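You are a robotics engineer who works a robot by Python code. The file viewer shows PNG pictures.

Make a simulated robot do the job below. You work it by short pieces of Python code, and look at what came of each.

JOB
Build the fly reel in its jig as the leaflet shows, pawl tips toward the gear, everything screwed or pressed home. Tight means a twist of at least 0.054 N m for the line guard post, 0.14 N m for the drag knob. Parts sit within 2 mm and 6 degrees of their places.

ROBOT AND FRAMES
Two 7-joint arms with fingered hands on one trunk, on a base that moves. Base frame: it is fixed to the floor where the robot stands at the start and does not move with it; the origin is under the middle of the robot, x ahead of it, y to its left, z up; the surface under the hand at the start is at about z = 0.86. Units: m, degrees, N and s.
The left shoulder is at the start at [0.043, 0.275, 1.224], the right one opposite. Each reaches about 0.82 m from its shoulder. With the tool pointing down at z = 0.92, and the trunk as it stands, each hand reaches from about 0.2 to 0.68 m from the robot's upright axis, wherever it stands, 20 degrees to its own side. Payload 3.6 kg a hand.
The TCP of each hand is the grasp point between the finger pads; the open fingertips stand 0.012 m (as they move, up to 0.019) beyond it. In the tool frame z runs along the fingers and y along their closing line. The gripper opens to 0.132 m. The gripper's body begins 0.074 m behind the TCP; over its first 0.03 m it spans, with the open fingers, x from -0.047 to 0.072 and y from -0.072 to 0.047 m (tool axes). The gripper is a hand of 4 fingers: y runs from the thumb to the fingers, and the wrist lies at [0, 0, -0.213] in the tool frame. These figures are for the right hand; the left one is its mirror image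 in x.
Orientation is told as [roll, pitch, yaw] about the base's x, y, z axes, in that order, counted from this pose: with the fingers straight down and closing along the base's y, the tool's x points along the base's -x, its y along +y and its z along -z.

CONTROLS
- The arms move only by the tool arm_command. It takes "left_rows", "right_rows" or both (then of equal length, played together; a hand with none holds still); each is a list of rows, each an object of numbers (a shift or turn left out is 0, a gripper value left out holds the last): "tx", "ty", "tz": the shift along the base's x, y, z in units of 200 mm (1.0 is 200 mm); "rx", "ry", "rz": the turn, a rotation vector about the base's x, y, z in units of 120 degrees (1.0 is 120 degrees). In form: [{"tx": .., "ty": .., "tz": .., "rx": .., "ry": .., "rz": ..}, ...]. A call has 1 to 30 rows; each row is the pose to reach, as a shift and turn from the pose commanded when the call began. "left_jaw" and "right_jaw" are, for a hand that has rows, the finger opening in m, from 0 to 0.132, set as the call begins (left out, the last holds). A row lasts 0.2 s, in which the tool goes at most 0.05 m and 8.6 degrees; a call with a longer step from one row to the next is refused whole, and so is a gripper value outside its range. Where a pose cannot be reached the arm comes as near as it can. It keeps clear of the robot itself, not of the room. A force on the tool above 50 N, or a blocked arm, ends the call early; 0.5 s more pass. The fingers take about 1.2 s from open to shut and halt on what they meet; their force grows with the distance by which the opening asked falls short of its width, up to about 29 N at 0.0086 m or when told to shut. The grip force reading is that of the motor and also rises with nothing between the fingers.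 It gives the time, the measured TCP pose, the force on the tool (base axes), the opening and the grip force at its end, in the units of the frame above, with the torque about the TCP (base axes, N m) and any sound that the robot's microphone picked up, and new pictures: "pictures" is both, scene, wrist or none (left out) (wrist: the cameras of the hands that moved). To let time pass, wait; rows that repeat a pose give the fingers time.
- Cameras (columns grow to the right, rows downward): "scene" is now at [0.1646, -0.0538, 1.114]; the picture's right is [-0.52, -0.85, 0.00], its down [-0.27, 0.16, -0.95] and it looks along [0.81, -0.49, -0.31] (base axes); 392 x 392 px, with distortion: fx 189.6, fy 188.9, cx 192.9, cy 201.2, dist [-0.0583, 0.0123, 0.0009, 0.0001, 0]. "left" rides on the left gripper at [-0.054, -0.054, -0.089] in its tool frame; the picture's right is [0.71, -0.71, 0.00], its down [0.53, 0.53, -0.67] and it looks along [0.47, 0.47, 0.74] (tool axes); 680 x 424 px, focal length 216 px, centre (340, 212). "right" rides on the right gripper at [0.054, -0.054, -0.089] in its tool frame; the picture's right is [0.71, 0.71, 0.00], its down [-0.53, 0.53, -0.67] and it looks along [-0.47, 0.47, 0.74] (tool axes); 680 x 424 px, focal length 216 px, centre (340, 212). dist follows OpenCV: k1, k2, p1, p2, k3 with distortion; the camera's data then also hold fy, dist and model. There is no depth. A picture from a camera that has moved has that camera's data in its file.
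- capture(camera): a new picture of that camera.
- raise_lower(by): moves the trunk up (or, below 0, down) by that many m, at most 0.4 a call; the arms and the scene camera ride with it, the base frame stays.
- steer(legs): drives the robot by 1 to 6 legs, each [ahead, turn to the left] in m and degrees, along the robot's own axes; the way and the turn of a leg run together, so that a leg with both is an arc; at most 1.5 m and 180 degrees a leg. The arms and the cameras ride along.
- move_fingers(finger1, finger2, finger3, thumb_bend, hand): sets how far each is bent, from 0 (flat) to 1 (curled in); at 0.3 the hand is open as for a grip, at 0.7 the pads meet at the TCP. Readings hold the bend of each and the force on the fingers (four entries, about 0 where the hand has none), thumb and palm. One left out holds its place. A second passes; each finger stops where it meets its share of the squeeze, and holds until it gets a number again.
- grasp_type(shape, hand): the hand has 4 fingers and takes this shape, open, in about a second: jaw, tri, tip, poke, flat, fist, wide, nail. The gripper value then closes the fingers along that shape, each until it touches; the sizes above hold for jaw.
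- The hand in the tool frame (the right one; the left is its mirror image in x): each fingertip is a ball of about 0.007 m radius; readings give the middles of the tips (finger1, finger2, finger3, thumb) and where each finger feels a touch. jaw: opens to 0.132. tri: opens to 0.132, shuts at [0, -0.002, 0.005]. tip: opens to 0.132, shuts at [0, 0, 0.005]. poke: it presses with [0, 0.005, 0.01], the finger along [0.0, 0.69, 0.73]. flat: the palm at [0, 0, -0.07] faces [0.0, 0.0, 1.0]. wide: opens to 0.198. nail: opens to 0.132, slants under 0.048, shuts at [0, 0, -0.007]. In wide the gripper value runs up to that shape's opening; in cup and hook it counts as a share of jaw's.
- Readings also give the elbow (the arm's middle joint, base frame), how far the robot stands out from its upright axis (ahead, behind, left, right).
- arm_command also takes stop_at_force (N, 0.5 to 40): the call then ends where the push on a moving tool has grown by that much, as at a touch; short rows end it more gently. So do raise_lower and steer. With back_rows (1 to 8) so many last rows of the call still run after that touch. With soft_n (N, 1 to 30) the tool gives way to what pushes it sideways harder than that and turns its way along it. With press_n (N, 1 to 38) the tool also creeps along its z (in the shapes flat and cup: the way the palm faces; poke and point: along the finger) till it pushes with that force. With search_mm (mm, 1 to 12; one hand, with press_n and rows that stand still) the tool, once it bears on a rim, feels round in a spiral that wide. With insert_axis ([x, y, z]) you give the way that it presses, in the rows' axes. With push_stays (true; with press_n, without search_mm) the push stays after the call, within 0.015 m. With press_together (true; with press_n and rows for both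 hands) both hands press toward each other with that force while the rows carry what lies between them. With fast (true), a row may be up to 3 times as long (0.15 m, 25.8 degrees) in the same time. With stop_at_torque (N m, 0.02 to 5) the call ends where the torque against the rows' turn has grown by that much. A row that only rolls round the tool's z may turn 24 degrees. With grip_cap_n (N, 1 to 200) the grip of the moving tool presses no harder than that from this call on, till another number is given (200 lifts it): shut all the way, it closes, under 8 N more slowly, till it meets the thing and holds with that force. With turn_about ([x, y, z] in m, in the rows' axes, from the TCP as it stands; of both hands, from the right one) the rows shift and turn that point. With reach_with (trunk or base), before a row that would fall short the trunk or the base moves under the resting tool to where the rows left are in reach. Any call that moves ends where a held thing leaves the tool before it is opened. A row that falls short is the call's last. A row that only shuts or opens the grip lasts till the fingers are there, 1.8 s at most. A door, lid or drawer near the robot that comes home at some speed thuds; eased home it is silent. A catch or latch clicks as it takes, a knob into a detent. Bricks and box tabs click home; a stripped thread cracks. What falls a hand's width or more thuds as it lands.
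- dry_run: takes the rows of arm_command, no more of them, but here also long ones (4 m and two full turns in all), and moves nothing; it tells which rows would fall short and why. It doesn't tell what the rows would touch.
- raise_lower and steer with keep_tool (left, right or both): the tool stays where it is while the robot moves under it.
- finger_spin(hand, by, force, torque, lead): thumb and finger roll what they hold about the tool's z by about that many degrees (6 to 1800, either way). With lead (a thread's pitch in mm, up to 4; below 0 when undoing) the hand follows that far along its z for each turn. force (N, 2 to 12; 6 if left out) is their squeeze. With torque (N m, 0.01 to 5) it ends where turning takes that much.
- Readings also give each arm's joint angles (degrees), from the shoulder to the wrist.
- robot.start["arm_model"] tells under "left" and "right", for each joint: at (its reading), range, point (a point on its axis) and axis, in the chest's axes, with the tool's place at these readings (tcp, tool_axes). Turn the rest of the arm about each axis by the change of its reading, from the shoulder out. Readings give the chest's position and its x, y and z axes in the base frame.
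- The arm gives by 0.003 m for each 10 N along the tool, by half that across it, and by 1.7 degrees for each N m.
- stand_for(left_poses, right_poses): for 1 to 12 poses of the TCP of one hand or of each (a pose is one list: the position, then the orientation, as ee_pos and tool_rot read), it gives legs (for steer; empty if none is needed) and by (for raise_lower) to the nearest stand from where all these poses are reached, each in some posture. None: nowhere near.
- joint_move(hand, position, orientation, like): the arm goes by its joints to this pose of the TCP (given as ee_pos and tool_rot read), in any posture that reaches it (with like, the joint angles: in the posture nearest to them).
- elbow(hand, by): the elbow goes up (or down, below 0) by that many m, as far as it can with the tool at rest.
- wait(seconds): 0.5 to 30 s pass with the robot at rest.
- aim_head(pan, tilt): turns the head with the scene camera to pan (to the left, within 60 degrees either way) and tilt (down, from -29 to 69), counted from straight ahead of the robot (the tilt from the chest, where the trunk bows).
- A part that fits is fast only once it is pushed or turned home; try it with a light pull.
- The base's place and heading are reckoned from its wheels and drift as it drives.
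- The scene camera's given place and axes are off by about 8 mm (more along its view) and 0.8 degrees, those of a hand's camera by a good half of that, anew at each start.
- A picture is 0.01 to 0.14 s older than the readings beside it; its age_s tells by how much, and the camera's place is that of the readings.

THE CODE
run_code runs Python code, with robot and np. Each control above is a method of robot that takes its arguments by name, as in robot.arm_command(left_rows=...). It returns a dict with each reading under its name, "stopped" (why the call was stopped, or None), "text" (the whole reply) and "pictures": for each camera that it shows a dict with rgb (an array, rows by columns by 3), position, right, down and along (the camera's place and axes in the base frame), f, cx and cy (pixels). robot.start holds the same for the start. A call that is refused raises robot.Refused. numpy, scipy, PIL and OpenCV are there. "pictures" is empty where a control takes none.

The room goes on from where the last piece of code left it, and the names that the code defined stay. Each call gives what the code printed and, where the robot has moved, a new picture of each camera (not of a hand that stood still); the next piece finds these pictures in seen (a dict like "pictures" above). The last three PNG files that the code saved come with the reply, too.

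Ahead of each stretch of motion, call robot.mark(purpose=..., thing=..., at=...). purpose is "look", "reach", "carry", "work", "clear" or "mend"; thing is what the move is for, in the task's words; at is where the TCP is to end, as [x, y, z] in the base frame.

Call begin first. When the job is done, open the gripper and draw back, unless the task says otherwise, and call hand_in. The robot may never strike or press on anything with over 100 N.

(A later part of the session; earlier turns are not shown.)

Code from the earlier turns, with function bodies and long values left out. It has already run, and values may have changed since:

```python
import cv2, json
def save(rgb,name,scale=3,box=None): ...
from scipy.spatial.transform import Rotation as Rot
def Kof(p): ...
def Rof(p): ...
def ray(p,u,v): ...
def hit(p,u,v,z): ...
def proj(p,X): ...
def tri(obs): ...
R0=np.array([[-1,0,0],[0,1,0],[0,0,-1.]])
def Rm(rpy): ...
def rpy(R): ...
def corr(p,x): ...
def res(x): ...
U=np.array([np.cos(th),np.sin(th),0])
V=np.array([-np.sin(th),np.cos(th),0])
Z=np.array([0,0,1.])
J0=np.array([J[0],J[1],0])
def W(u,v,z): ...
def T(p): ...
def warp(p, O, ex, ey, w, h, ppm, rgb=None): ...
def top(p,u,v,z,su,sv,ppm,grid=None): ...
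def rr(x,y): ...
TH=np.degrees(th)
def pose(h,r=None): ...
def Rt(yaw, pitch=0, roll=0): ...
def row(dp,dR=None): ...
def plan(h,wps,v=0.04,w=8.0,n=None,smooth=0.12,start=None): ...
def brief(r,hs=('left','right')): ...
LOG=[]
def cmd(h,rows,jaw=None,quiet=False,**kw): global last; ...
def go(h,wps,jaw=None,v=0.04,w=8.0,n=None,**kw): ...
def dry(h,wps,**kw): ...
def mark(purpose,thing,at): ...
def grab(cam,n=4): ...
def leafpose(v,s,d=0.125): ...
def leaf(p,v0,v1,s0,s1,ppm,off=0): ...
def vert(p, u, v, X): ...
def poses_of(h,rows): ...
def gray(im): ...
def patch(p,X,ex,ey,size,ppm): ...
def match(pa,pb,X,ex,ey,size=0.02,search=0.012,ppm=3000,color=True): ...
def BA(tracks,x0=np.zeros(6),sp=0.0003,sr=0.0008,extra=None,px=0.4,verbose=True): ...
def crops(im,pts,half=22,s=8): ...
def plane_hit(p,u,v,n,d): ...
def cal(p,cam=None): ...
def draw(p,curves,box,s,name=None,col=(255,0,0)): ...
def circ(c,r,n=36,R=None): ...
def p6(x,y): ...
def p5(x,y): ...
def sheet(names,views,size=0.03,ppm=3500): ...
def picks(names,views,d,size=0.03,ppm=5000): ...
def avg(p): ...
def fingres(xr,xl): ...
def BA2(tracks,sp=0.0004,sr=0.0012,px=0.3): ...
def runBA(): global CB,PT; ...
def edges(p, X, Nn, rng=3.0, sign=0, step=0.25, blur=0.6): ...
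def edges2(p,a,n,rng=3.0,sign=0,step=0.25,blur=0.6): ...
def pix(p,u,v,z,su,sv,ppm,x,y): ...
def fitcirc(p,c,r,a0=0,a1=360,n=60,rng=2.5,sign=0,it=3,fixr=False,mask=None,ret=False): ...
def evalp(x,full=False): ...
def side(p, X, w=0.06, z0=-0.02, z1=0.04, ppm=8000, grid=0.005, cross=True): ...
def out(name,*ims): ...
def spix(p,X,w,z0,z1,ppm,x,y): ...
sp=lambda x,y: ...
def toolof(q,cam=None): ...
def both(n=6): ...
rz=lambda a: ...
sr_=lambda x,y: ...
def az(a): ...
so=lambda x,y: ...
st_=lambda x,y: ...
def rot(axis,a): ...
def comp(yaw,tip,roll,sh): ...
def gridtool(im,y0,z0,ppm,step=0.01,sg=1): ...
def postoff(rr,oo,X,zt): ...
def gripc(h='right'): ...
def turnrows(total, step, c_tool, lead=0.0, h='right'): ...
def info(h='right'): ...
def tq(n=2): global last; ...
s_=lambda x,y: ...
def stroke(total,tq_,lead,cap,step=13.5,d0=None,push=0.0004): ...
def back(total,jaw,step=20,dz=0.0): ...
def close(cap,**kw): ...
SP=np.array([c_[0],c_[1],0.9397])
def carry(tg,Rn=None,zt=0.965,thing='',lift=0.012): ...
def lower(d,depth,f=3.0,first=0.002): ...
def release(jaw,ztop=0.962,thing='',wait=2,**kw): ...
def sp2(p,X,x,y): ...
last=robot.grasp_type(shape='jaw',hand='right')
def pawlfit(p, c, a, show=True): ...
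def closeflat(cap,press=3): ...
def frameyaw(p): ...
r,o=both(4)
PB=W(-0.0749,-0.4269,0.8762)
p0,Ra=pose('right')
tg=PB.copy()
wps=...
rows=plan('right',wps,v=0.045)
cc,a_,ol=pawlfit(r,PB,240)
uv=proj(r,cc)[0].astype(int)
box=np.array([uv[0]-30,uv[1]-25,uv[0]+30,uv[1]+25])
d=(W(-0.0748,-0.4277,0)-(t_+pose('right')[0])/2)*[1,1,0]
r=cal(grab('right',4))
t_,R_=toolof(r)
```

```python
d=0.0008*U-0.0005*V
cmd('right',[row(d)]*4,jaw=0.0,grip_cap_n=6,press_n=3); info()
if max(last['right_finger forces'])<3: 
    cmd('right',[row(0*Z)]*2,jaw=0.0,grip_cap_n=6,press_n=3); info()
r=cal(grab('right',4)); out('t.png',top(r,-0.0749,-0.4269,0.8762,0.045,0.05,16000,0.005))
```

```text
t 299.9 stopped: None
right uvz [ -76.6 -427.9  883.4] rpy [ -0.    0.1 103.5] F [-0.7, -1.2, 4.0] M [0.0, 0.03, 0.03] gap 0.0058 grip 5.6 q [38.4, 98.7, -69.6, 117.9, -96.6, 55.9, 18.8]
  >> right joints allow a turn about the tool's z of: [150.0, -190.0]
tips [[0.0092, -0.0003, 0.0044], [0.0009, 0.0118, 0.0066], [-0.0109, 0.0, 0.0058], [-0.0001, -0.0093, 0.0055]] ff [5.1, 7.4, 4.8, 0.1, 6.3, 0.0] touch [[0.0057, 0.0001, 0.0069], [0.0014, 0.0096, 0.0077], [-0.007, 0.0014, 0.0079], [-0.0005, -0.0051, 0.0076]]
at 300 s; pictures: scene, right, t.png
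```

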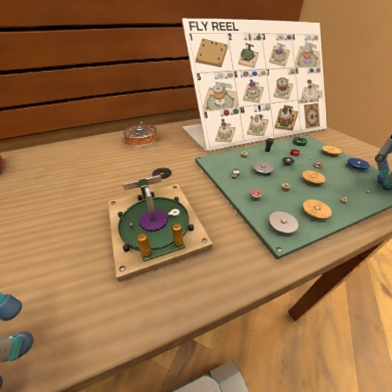

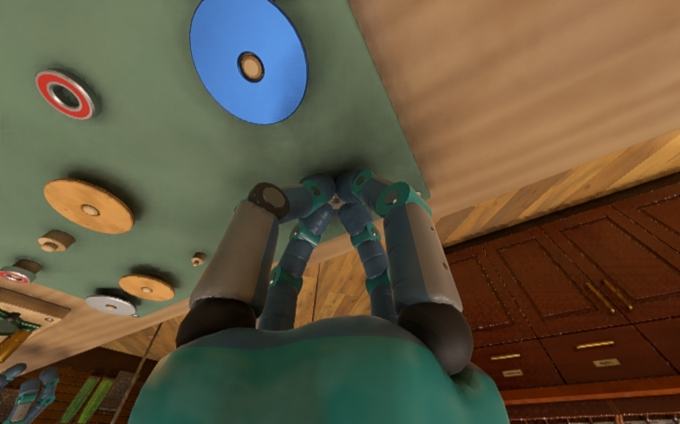

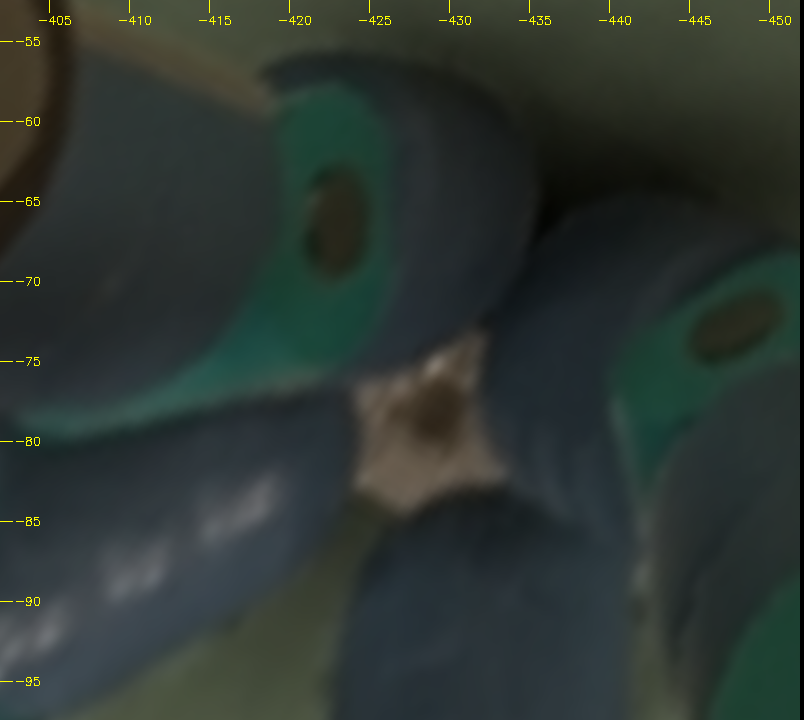

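```python
PL=W(0.0005,0.0425,0.885)
mark('carry','left pawl',[PL[0],PL[1],0.896])
cmd('right',[row(z*Z) for z in (0.003,0.008,0.015,0.023)]); info()
r=cal(grab('right',4)); t_,R_=toolof(r); print(T(t_)*1000)
c_=T(t_); out('t.png',top(r,c_[0],c_[1],c_[2]-0.01,0.035,0.04,16000,0.005))
```

```text
t 301.2 stopped: None
right uvz [ -76.4 -427.7  902.9] rpy [ -0.1   0.1 103.6] F [0.3, 0.0, 0.3] M [0.02, 0.0, 0.01] gap 0.0057 grip 5.8 q [39.6, 101.2, -68.2, 119.6, -93.9, 57.6, 17.8]
  >> right joints allow a turn about the tool's z of: [150.0, -190.0]
tips [[0.009, -0.0001, 0.0036], [-0.0004, 0.0086, 0.0039], [-0.008, 0.0003, 0.0038], [0.0007, -0.006, 0.0042]] ff [5.3, 4.7, 4.6, 0.1, 0.0, 0.0] touch [[0.0077, 0.0017, 0.0086], [0.0019, 0.007, 0.0099], [-0.0055, 0.0015, 0.0088], None]
[ -76.8362 -427.2596  903.358 ]
at 301 s; pictures: scene, right, t.png
```

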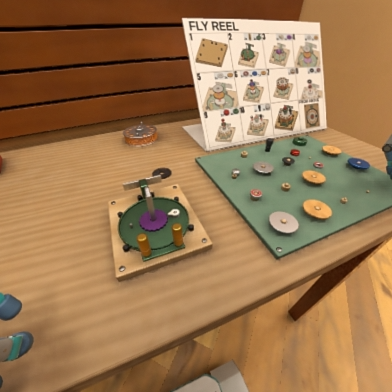

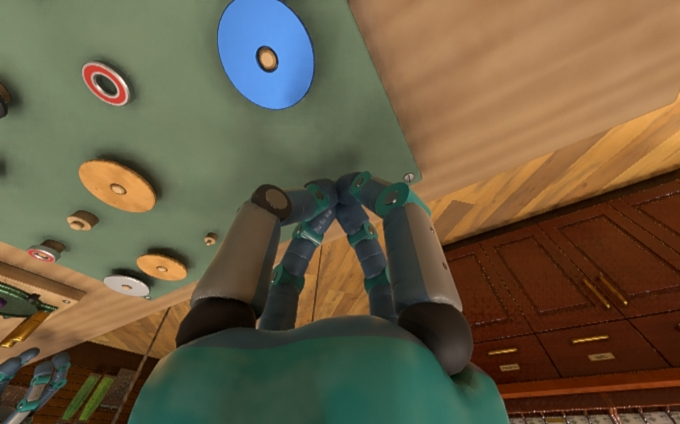

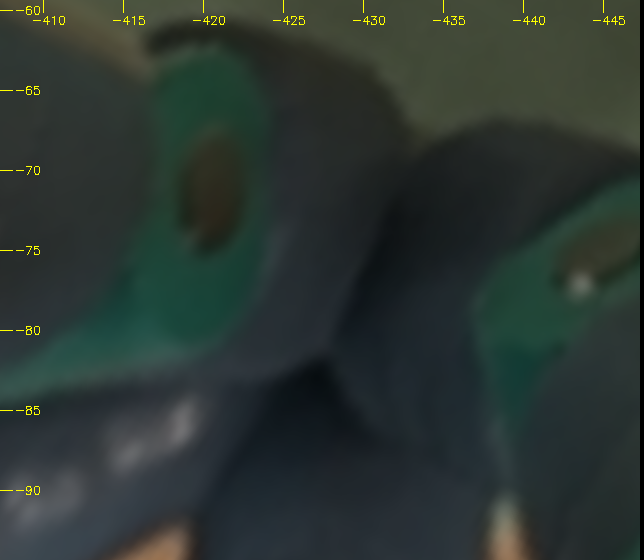

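```python
for i in range(2):
    last=robot.wait(seconds=0.5); info()
r,o=both(6); s=cal(grab('scene',6))
P=pose('right')[0]
out('t.png',side(o,P,w=0.08,z0=-0.04,z1=0.02,ppm=8000,cross=False),side(s,P,w=0.08,z0=-0.04,z1=0.02,ppm=8000,cross=False))
```

```text
tips [[0.009, -0.0001, 0.0036], [-0.0004, 0.0086, 0.0039], [-0.008, 0.0003, 0.0038], [0.0007, -0.006, 0.0042]] ff [5.3, 4.8, 4.6, 0.0, 0.0, 0.0] touch [[0.0074, 0.002, 0.0085], [0.0016, 0.0074, 0.0109], [-0.0051, 0.0013, 0.0089], None]
tips [[0.009, -0.0001, 0.0036], [-0.0004, 0.0086, 0.0039], [-0.008, 0.0003, 0.0038], [0.0007, -0.006, 0.0042]] ff [5.3, 4.8, 4.6, 0.0, 0.1, 0.0] touch [[0.0071, 0.0015, 0.0092], [0.0021, 0.0064, 0.0099], [-0.0055, 0.0011, 0.0087], None]
at 302 s; pictures: scene, t.png
```

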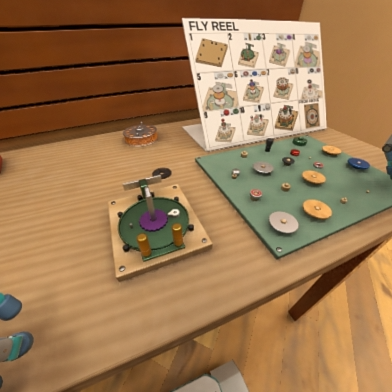

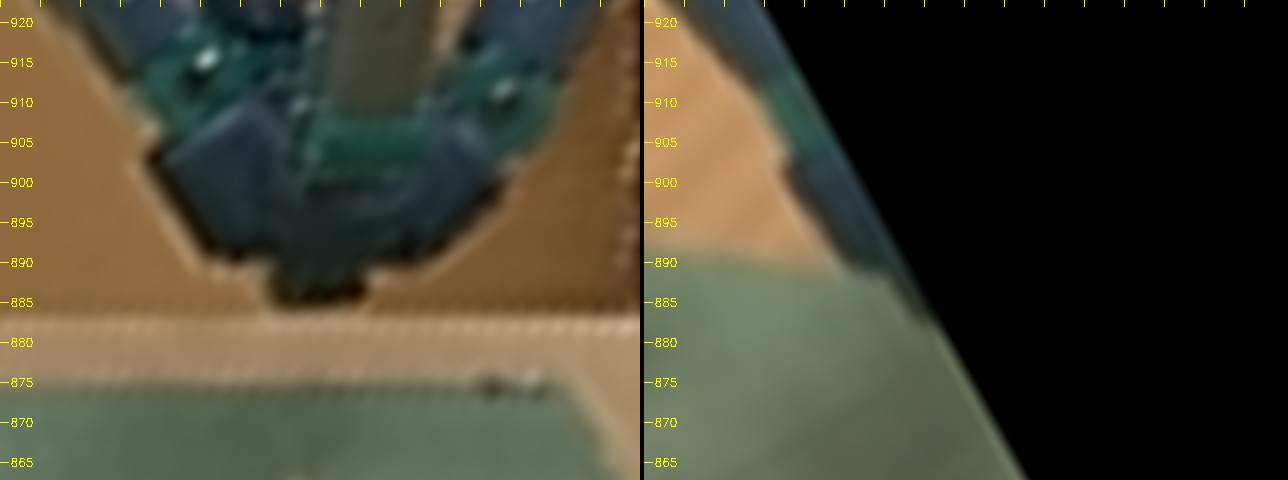

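```python
Rn=Rt(141)
off=Rn@np.array([0.001,0.0007,0]); off[2]=0
tg=PL-off; tg[2]=0.909
wps=[(W(-0.074,-0.40,0.914),None,0.015),(W(-0.06,-0.16,0.918),Rt(130),0.03),(W(-0.045,-0.07,0.939),Rn,0.03),(W(-0.04,0.025,0.94),None,0.026),(W(-0.012,0.042,0.936),None,0.016),(tg+0.008*Z,None,0.012),(tg,None,0.004)]
rows=plan('right',wps); rows+= [rows[-1]]*2; print(len(rows))
cmd('right',rows); info()
r,o=both(6); s=cal(grab('scene',6))
out('t.png',side(o,PL,w=0.05,z0=-0.012,z1=0.028,ppm=12000,grid=0.002),side(s,PL,w=0.05,z0=-0.012,z1=0.028,ppm=12000,grid=0.002),side(r,PL,w=0.05,z0=-0.012,z1=0.028,ppm=12000,grid=0.002))
```

```text
25
t 307.2 stopped: None
right uvz [ -0.   43.7 911.1] rpy [ -0.1  -0.3 140.6] F [0.1, 1.0, -0.4] M [0.02, 0.02, 0.01] gap 0.0057 grip 5.9 q [72.0, 21.7, -73.3, 96.9, -106.5, 89.2, 36.9]
  >> right joints allow a turn about the tool's z of: [150.0, -210.0]
tips [[0.009, -0.0001, 0.0036], [-0.0004, 0.0086, 0.0039], [-0.008, 0.0003, 0.0038], [0.0007, -0.006, 0.0042]] ff [4.9, 4.2, 4.5, 0.0, 0.0, 0.0] touch [[0.0067, 0.002, 0.009], [0.0022, 0.0057, 0.0096], [-0.0049, 0.0004, 0.0079], None]
at 307 s; pictures: scene, right, t.png
```

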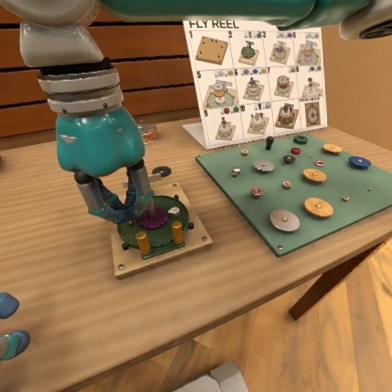

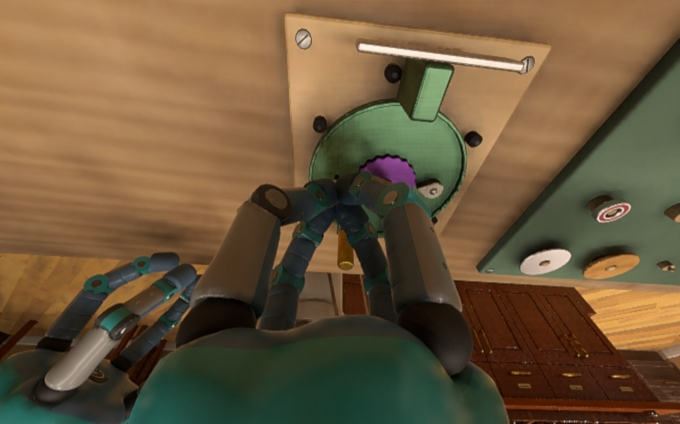

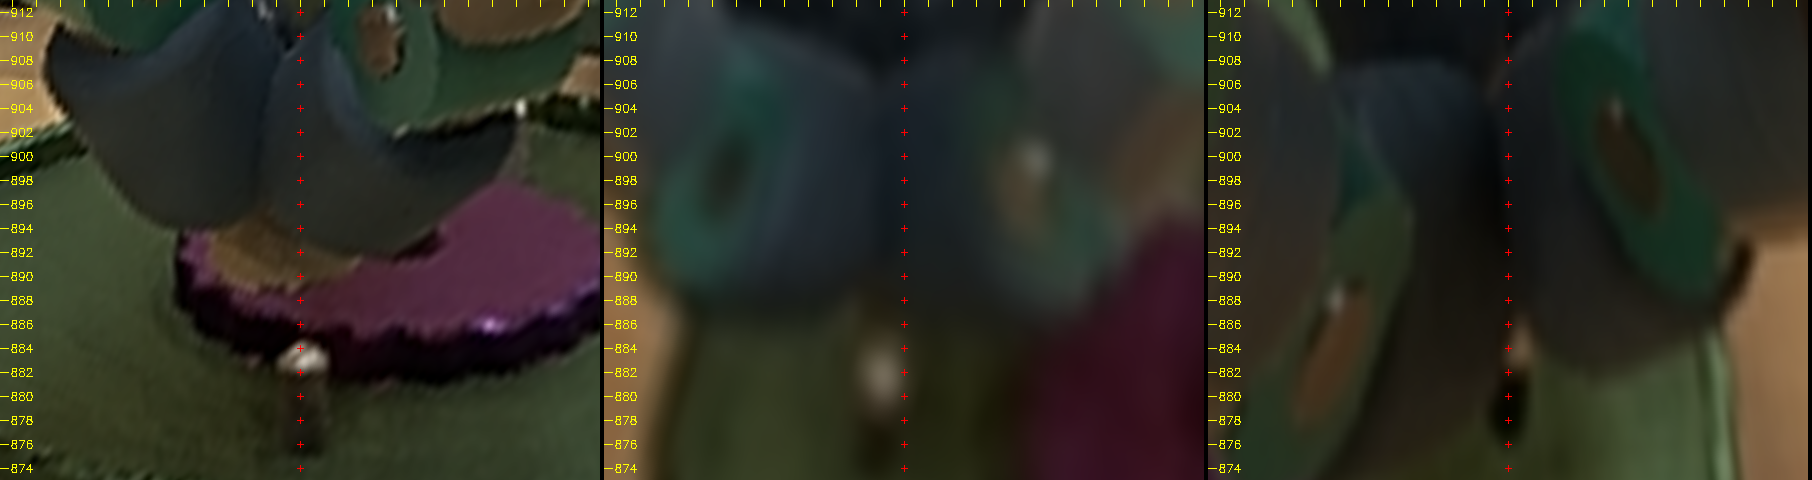

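```python
def enh(im,g=0.6,k=None):
    f=im.astype(np.float32)/255; k=k or np.percentile(f,99.5); return (np.clip(f/k,0,1)**g*255).astype(np.uint8)
r,o=both(10); s=cal(grab('scene',10)); t_,R_=toolof(r); print('tool',T(t_)*1000)
kw=dict(w=0.03,z0=-0.012,z1=0.018,ppm=20000,grid=0.002)
out('t.png',*[enh(side(p,PL,**kw),k=0.5) for p in (o,s,r)])
for p in (o,s,r):
    d=PL-p['position']; h=np.cross(d,Z); h/=np.linalg.norm(h); print('right az',np.degrees(np.arctan2(h@V,h@U)),'tool offset',(t_-PL)@h*1000)
cc,a_,ol=pawlfit(r,W(0.0,-0.0235,0.884),91)
out('u.png',top(r,0.0,0.01,0.884,0.11,0.12,7000,0.01))
```

```text
tool [  0.5738  43.7064 911.0407]
right az -164.36952859935727 tool offset -0.39606653247648543
right az -84.24595366868472 tool offset -1.1929192369655166
right az 93.19403938922248 tool offset 1.2004086889047394
pawl [ -0.3856 -23.556  884.    ] az 87.9 scale 0.979 n 43 res 0.11
at 307 s; pictures: t.png, u.png
```

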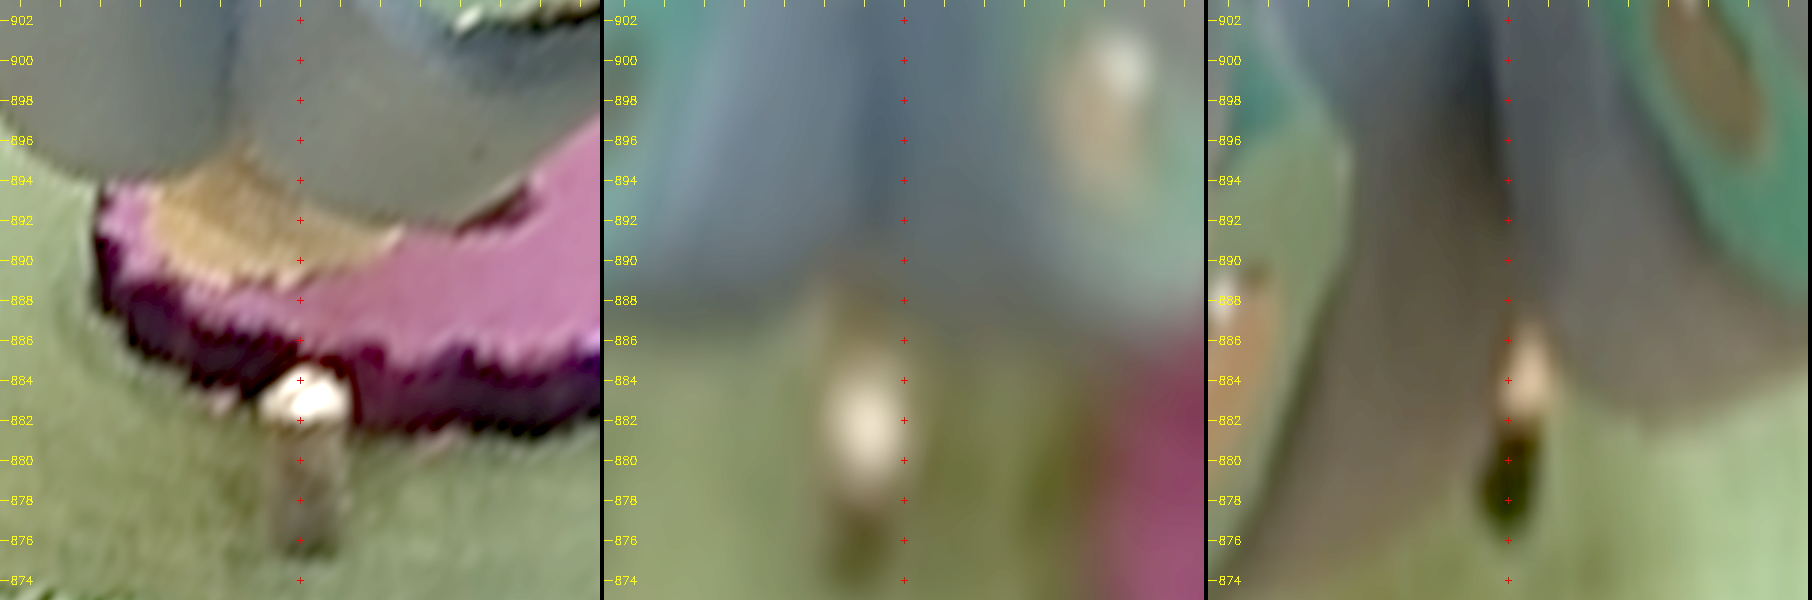

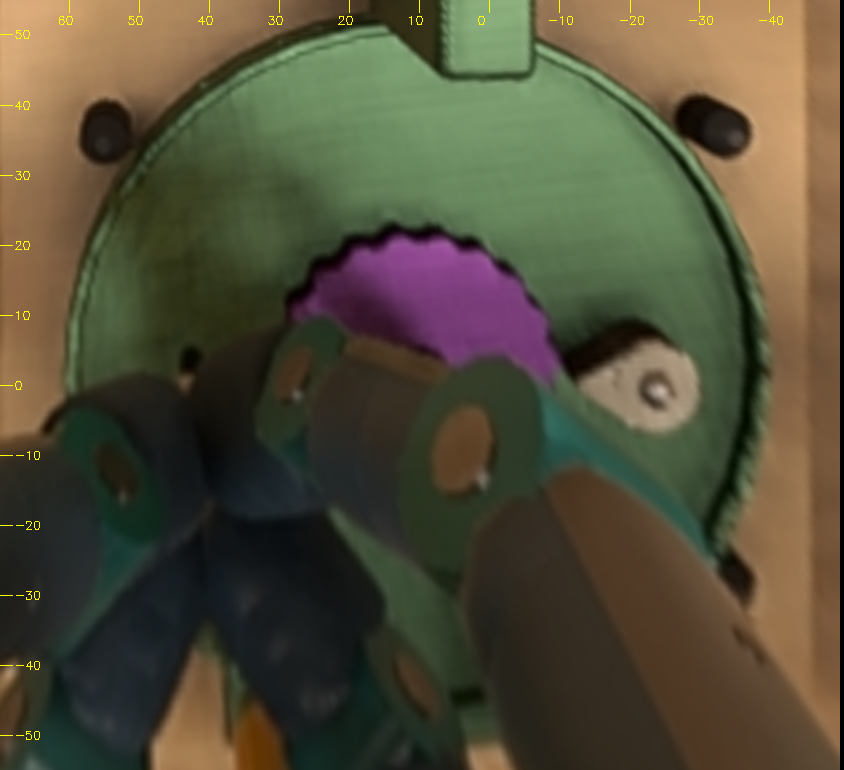

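```python
d=-0.0013*U
cmd('right',[row(d*0.7-0.002*Z),row(d-0.004*Z),row(d-0.004*Z)]); info()
r,o=both(8); s=cal(grab('scene',8)); t_,R_=toolof(r); print('tool',T(t_)*1000)
out('t.png',*[enh(side(p,PL,**kw),k=0.5) for p in (o,s,r)])
```

```text
t 307.9 stopped: None
right uvz [ -1.5  43.5 907.1] rpy [ -0.1  -0.3 140.6] F [-0.7, 1.4, 0.3] M [0.03, 0.04, 0.0] gap 0.0057 grip 6.1 q [71.7, 21.6, -73.6, 97.0, -106.9, 89.0, 37.2]
  >> right joints allow a turn about the tool's z of: [150.0, -210.0]
tips [[0.009, -0.0001, 0.0036], [-0.0004, 0.0086, 0.0039], [-0.008, 0.0003, 0.0038], [0.0007, -0.006, 0.0042]] ff [4.8, 4.2, 4.6, 0.0, 0.0, 0.0] touch [[0.0067, 0.0023, 0.009], [0.0025, 0.0067, 0.01], [-0.0045, 0.0001, 0.0076], None]
tool [ -1.4111  43.8499 907.883 ]
at 308 s; pictures: scene, right, t.png
```

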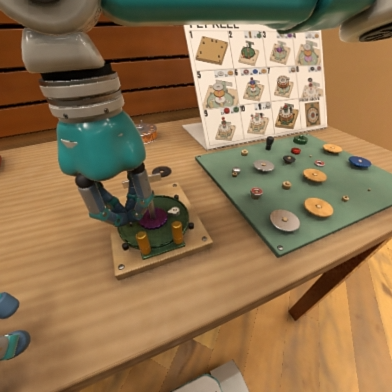

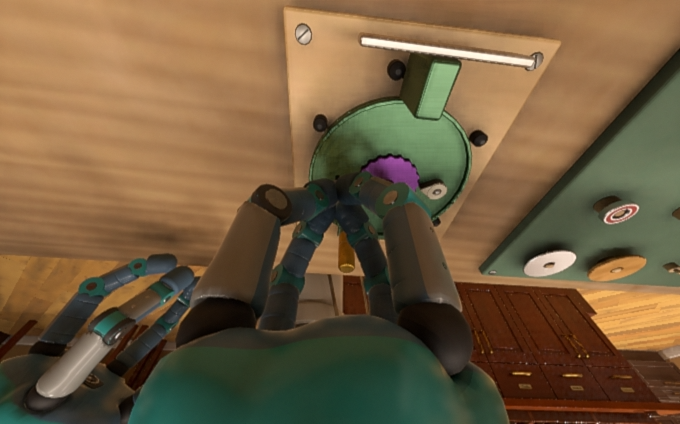

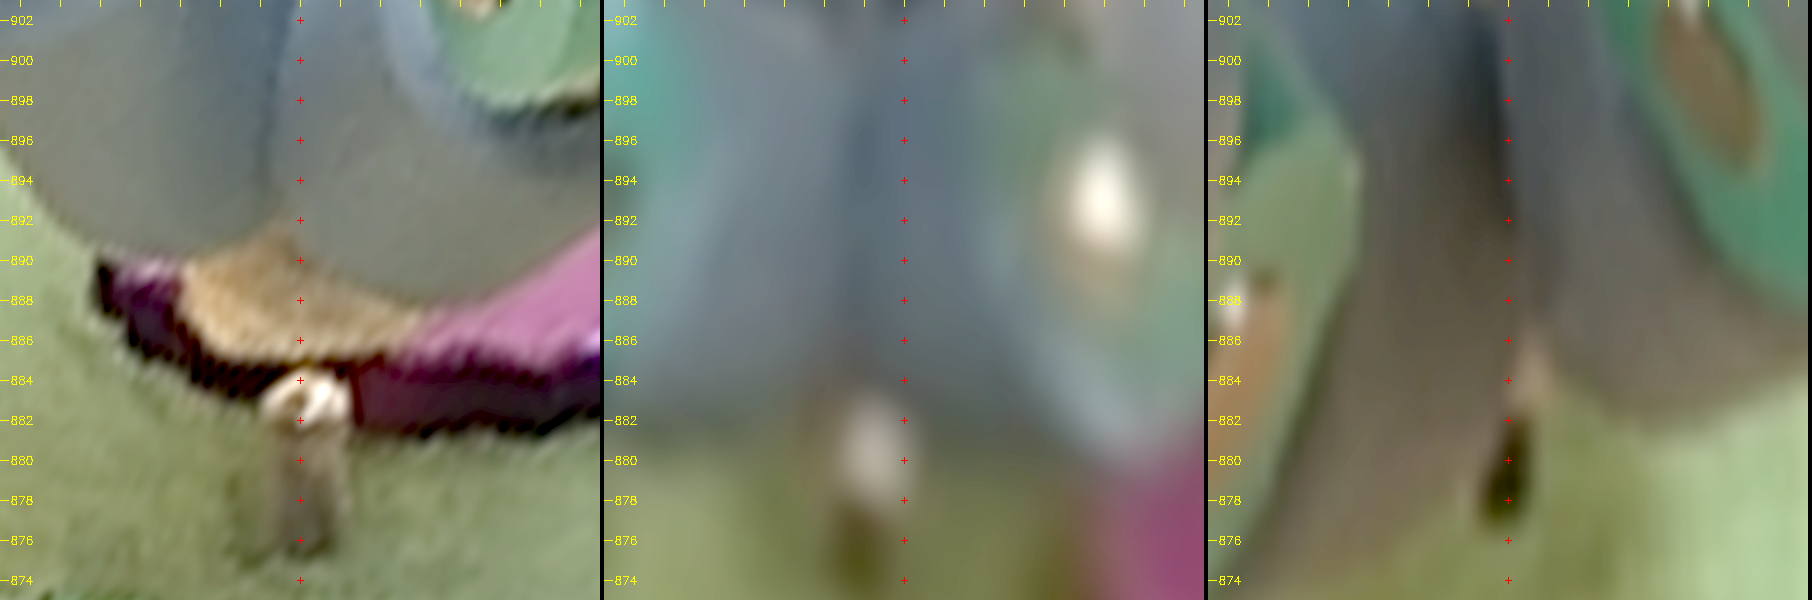

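```python
cmd('right',[row(-z*Z) for z in (0.002,0.004,0.006,0.008,0.010,0.0118)],stop_at_force=2.5); info()
r,o=both(8); t_,R_=toolof(r); print('tool',T(t_)*1000)
out('t.png',*[enh(side(p,PL,w=0.04,z0=-0.018,z1=0.018,ppm=20000,grid=0.002),k=0.5) for p in (o,)])
```

```text
t 310.2 stopped: stopped in row 6 (right hand): the force on the tool changed by as much as was asked; the commanded pose now lies on the row's line, as far along as the tool got
right uvz [ -1.4  43.6 895.6] rpy [ -0.1  -0.2 140.9] F [0.0, -2.0, 1.9] M [0.0, -0.02, 0.0] gap 0.0057 grip 6.5 q [70.8, 21.2, -74.6, 96.2, -108.0, 87.8, 36.3]
  >> right joints allow a turn about the tool's z of: [150.0, -210.0]
  >> stopped in row 6 (right hand): the force on the tool changed by as much as was asked; the commanded pose now lies on the row's line, as far along as the tool got
tips [[0.009, -0.0001, 0.0036], [0.0004, 0.0082, 0.004], [-0.008, 0.0003, 0.0038], [0.0007, -0.006, 0.0042]] ff [6.2, 3.8, 4.8, 0.0, 0.0, 0.0] touch [[0.0066, 0.0021, 0.0098], [0.0024, 0.0061, 0.0093], [-0.0046, 0.0001, 0.0086], None]
tool [ -1.0289  43.4342 896.0348]
at 310 s; pictures: scene, right, t.png
```

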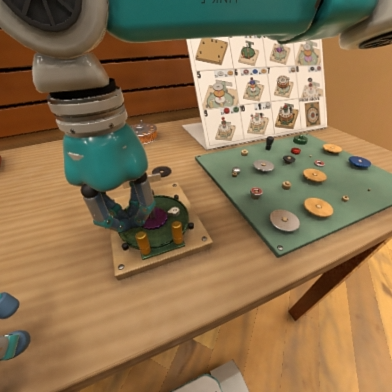

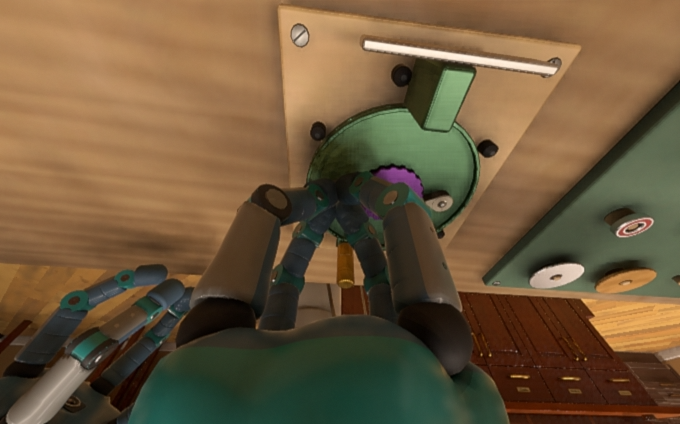

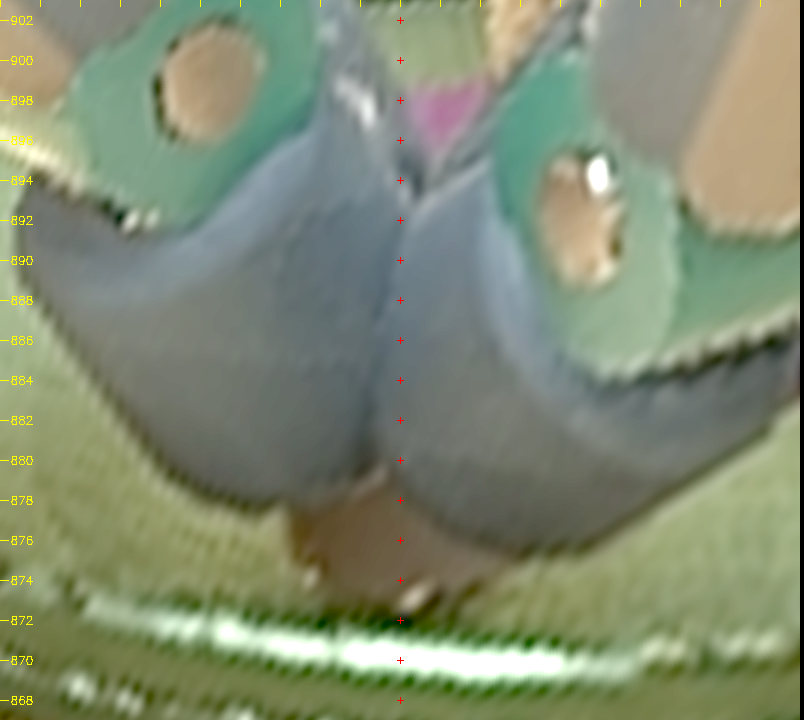

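```python
p0,Ra=pose('right')
mark('clear','left pawl',p0+0.011*Z)
cmd('right',[row(z*Z) for z in (0.0005,0.001,0.003,0.007,0.011)],jaw=0.032); info()
if last['stopped']:
    p1,_=pose('right'); go('right',[(p0+0.011*Z,None,0.004)],jaw=0.032); info()
r,o=both(8); t_,R_=toolof(r); print('tool',T(t_)*1000)
cc,a_,ol=pawlfit(r,W(-0.0003,0.0425,0.884),270)
uv=proj(r,cc)[0].astype(int); box=np.array([uv[0]-30,uv[1]-25,uv[0]+30,uv[1]+25])
out('t.png',draw(r,[ol],box,14),top(r,0.0,0.0425,0.884,0.035,0.04,20000,0.005)); print(frameyaw(r))
```

```text
t 312.1 stopped: None
right uvz [ -0.5  44.7 906.8] rpy [ -0.1  -0.2 140.9] F [0.5, -0.1, 0.7] M [0.02, 0.02, -0.02] gap 0.0306 grip 0.0 q [71.7, 21.5, -73.8, 97.1, -106.9, 88.8, 36.8]
  >> right joints allow a turn about the tool's z of: [150.0, -210.0]
tips [[0.0229, 0.0, 0.0056], [0.0003, 0.0234, 0.004], [-0.0226, 0.0004, 0.0057], [0.0012, -0.0237, 0.0054]] ff [0.1, 0.0, 0.0, 0.0, 0.0, 0.0] touch None
tool [ -0.4741  44.3437 906.5158]
pawl [  1.1128  42.4872 884.    ] az 270.9 scale 0.97 n 45 res 0.22
(np.float64(-0.09110315239229425), np.float64(0.016792488396866777))
at 312 s; pictures: scene, right, t.png
```

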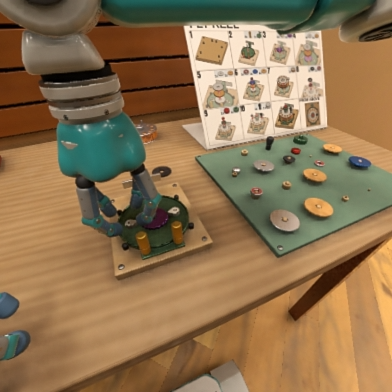

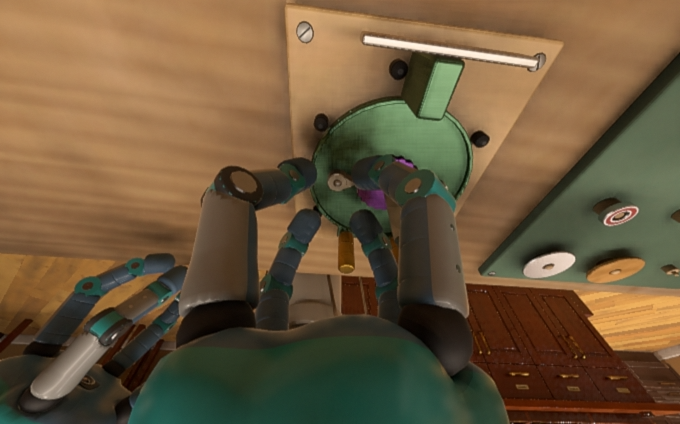

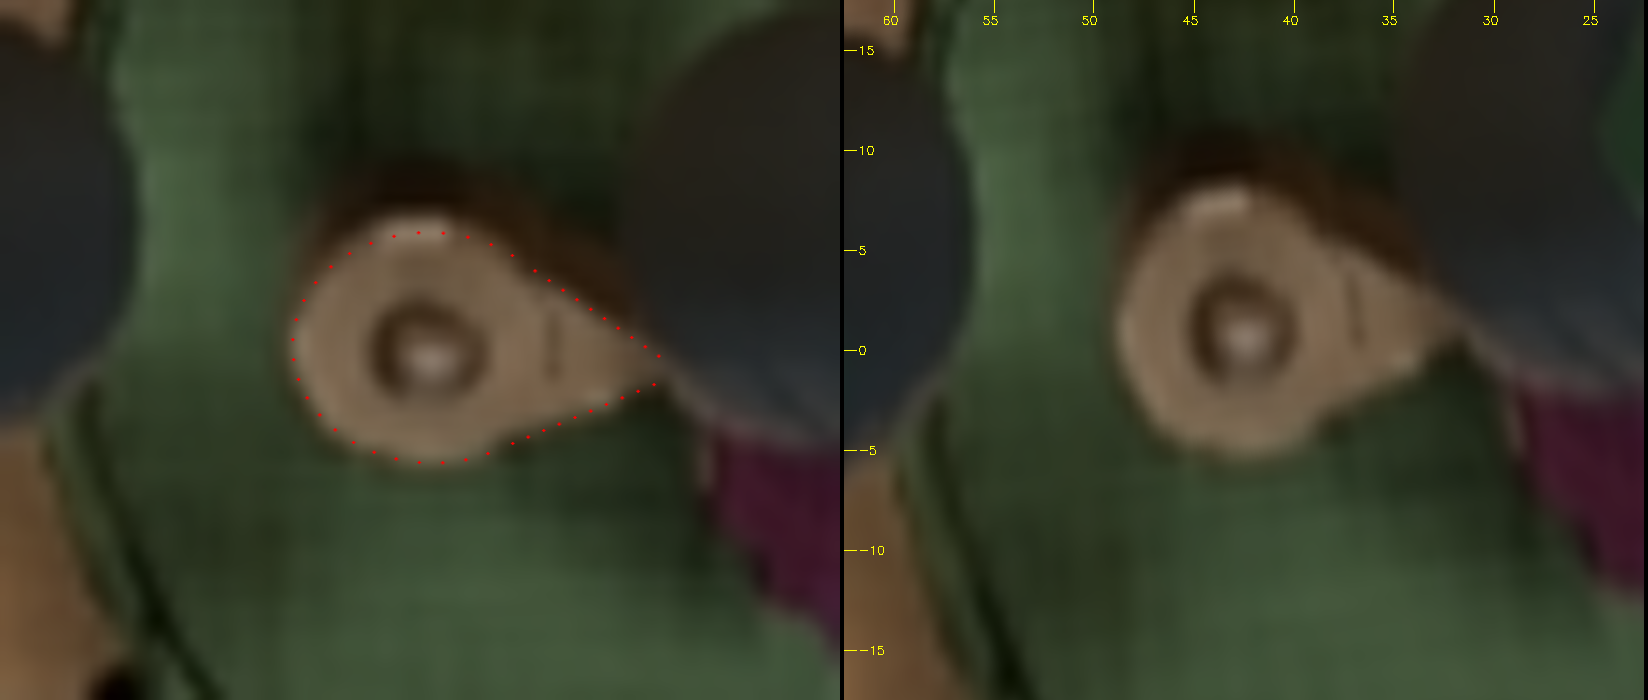

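```python
PARTS=dict(steelA=(-0.0746,-0.1645,0.879),steelB=(0.0623,-0.2316,0.879),corkA=(-0.074,-0.2326,0.8797),corkB=(-0.0054,-0.300,0.8798),corkC=(0.0636,-0.4359,0.8797),blue=(-0.0043,-0.4364,0.8804),washer=(0.0627,-0.2998,0.8799),bearA=(-0.0061,-0.1641,0.8819),bearB=(0.0303,-0.3572,0.8736))
def fetch(name,thing,jaw=0.058,yaw=135,dz=0.004,pre=[],zf=0.958,stop=0.0):
    P=W(*PARTS[name]); tg=P+(dz+stop)*Z; p0,Ra=pose('right'); dirn=(P-p0)*[1,1,0]; dirn/=np.linalg.norm(dirn)
    mark('reach',thing,P+dz*Z)
    a=P-0.035*dirn; a[2]=max(0.925,P[2]+0.045); b=P.copy(); b[2]=tg[2]+0.02
    m=(pre[-1][0] if pre else p0)+0.06*dirn; m[2]=zf
    rows=plan('right',list(pre)+[(m,None,0.035),(a,Rt(yaw)),(b,None,0.022),(tg,None,0.008)],v=0.045); rows.append(rows[-1])
    cmd('right',rows,jaw=jaw); info()
p0,Ra=pose('right')
fetch('corkA','first cork washer',pre=[(p0+0.02*Z,None,0.014),(p0+0.05*Z-0.004*U,None,0.022)])
r=cal(grab('right',4)); t_,R_=toolof(r); print('tool',T(t_)*1000)
P=W(*PARTS['corkA']); out('t.png',top(r,*PARTS['corkA'],0.07,0.07,11000,0.005))
```

```text
t 315.4 stopped: None
right uvz [ -74.7 -234.   883.4] rpy [ -0.1   0.  134.9] F [-1.1, -0.6, 2.4] M [-0.05, 0.0, 0.0] gap 0.0567 grip 0.1 q [48.1, 72.8, -69.0, 132.6, -111.8, 77.7, 26.6]
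  >> right joints allow a turn about the tool's z of: [150.0, -200.0]
tips [[0.0359, -0.0002, 0.0064], [0.0, 0.035, 0.0052], [-0.0349, -0.0002, 0.0056], [0.0001, -0.0362, 0.0064]] ff [1.3, 0.1, 0.4, 0.0, 0.0, 0.1] touch [[0.0365, 0.0003, 0.0123], None, [-0.0352, 0.0001, 0.0134], None]
tool [ -74.6484 -233.6706  883.5072]
at 315 s; pictures: scene, right, t.png
```

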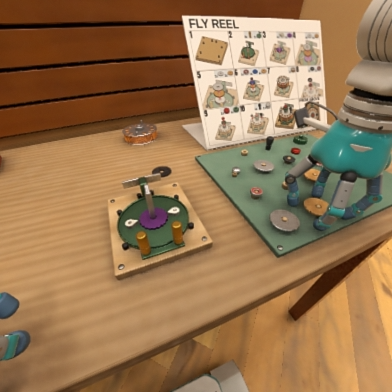

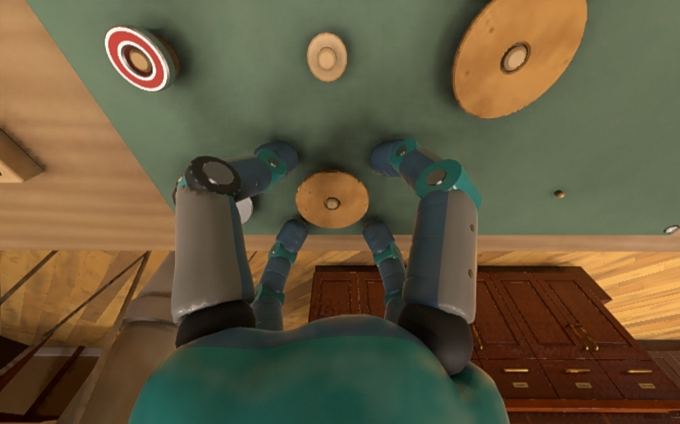

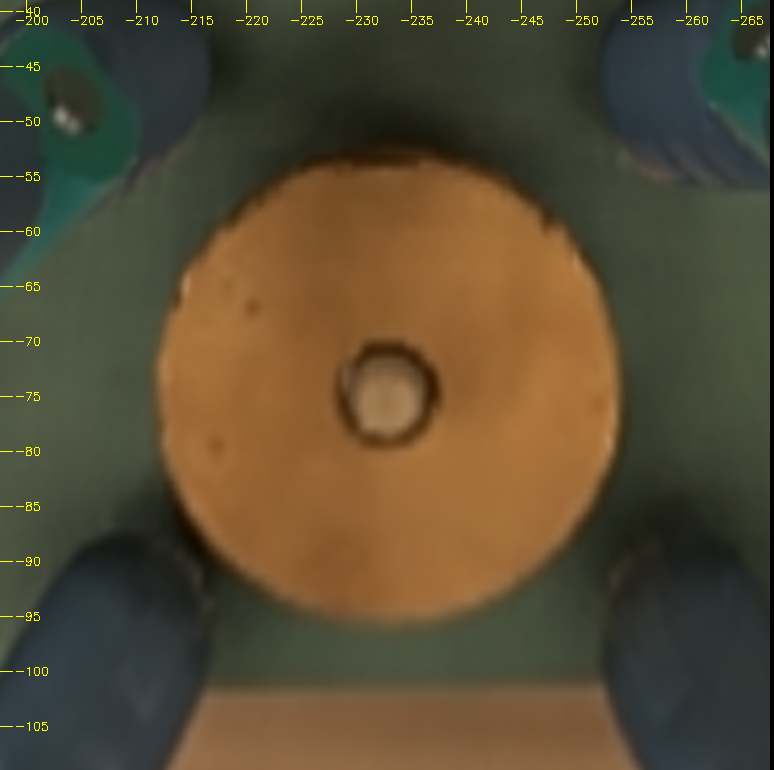

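```python
cmd('right',[row(0.0008*Z+0.0008*V)],jaw=0.0,grip_cap_n=8); info()
if min(np.array(last['right_finger forces'])[[0,1,2,4]])<3:
    cmd('right',[row(0*Z)],jaw=0.0,grip_cap_n=8); info()
r=cal(grab('right',4)); t_,R_=toolof(r); print('tool',T(t_)*1000, 'SP',T(SP)*1000)
c_,r_,e_=fitcirc(r,W(*PARTS['corkA']),0.021,a0=np.r_[70:111:4,160:201:4,250:291:4],sign=-1); print(T(c_)*1000,r_,e_,'in tool',R_.T@(c_-t_)*1000)
c_,r_,e_=fitcirc(r,W(*PARTS['corkA']),0.0046,sign=1,rng=1.5); print(T(c_)*1000,r_,e_,'in tool',R_.T@(c_-t_)*1000)
out('t.png',top(r,*PARTS['corkA'],0.07,0.07,11000,0.005))
```

```text
t 316.0 stopped: None
right uvz [ -74.8 -232.6  883.6] rpy [  0.    0.  134.9] F [-0.5, -1.0, 0.4] M [-0.02, -0.01, 0.02] gap 0.0415 grip 0.1 q [48.2, 72.6, -68.9, 132.6, -111.7, 77.8, 26.8]
  >> right joints allow a turn about the tool's z of: [150.0, -200.0]
tips [[0.0295, -0.0006, 0.0065], [-0.0004, 0.0302, 0.0051], [-0.0271, -0.0001, 0.006], [-0.0005, -0.0281, 0.0057]] ff [0.0, 0.2, 0.0, 0.0, 0.0, 0.1] touch None
t 316.8 stopped: None
right uvz [ -74.7 -232.8  883.7] rpy [  0.    0.  134.9] F [-0.5, 0.8, -0.2] M [0.0, 0.02, 0.01] gap 0.0314 grip 0.2 q [48.2, 72.6, -68.9, 132.6, -111.7, 77.8, 26.7]
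  >> right joints allow a turn about the tool's z of: [150.0, -200.0]
tips [[0.0137, -0.0007, -0.0001], [0.0003, 0.0148, 0.0009], [-0.0129, -0.0004, 0.0003], [-0.0004, -0.0149, 0.0017]] ff [0.0, 0.0, 0.1, 0.0, 0.0, 0.0] touch None
tool [ -74.0591 -233.1714  883.5923] SP [  0.4074  10.1259 939.7   ]
[ -72.9138 -232.4822  879.7   ] 0.020508122453820155 0.25606649311180407 in tool [ 0.3201 -1.2936  3.8937]
[ -73.9054 -231.2221  879.7   ] 0.005468496147653124 0.22553848457008147 in tool [-1.2724 -1.4805  3.8939]
at 317 s; pictures: scene, right, t.png
```

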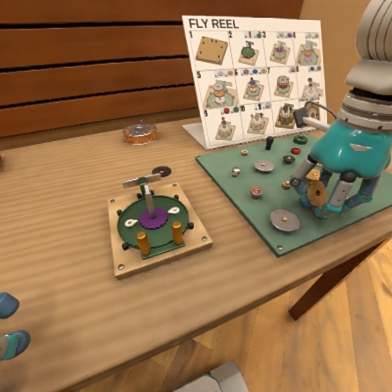

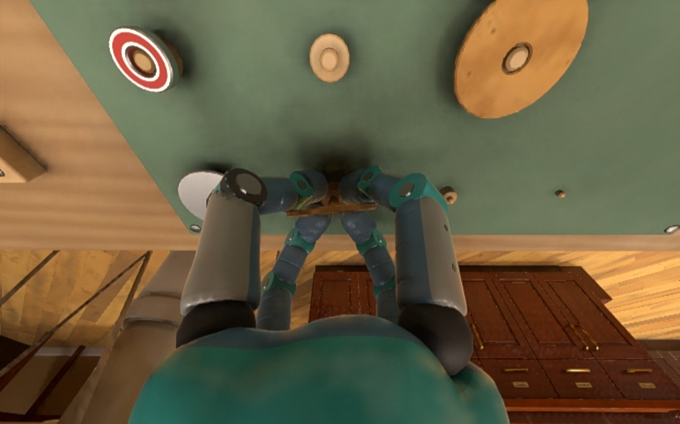

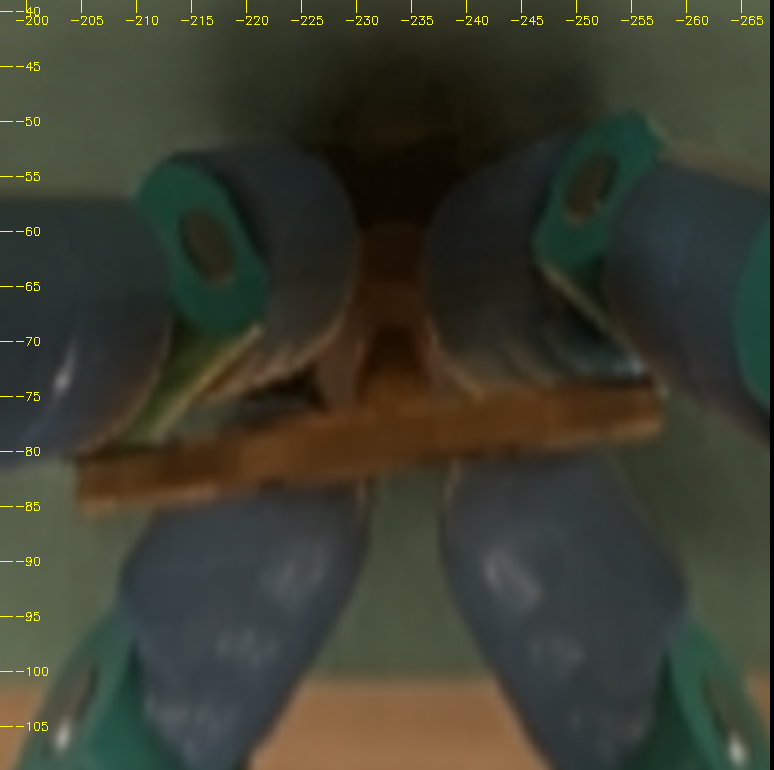

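```python
last=robot.wait(seconds=0.5); brief(last,('right',)); info(); print(last['right_bend'])
r,o=both(8); s=cal(grab('scene',10)); P=W(*PARTS['corkA'])
kw2=dict(w=0.09,z0=-0.02,z1=0.05,ppm=7000,grid=0.005,cross=False)
out('t.png',enh(side(o,P,**kw2),0.8),enh(side(s,P,**kw2),0.8))
out('u.png',enh(cv2.resize(r['rgb'][140:260,260:420],None,fx=7,fy=7,interpolation=cv2.INTER_CUBIC),0.7))
```

```text
t 317.3 stopped: None
right uvz [ -74.7 -232.8  883.7] rpy [  0.    0.  134.9] F [-0.5, -1.1, -0.4] M [0.0, 0.0, -0.02] gap 0.0181 grip 0.0 q [48.2, 72.6, -68.9, 132.6, -111.7, 77.8, 26.7]
tips [[0.0147, 0.0002, 0.0055], [-0.0004, 0.0169, 0.0049], [-0.0185, 0.0002, 0.0053], [-0.0002, -0.0157, 0.006]] ff [0.0, 0.1, 0.0, 0.0, 0.0, 0.0] touch None
[0.65, 0.64, 0.63, 0.65]
at 317 s; pictures: scene, right, t.png, u.png
```

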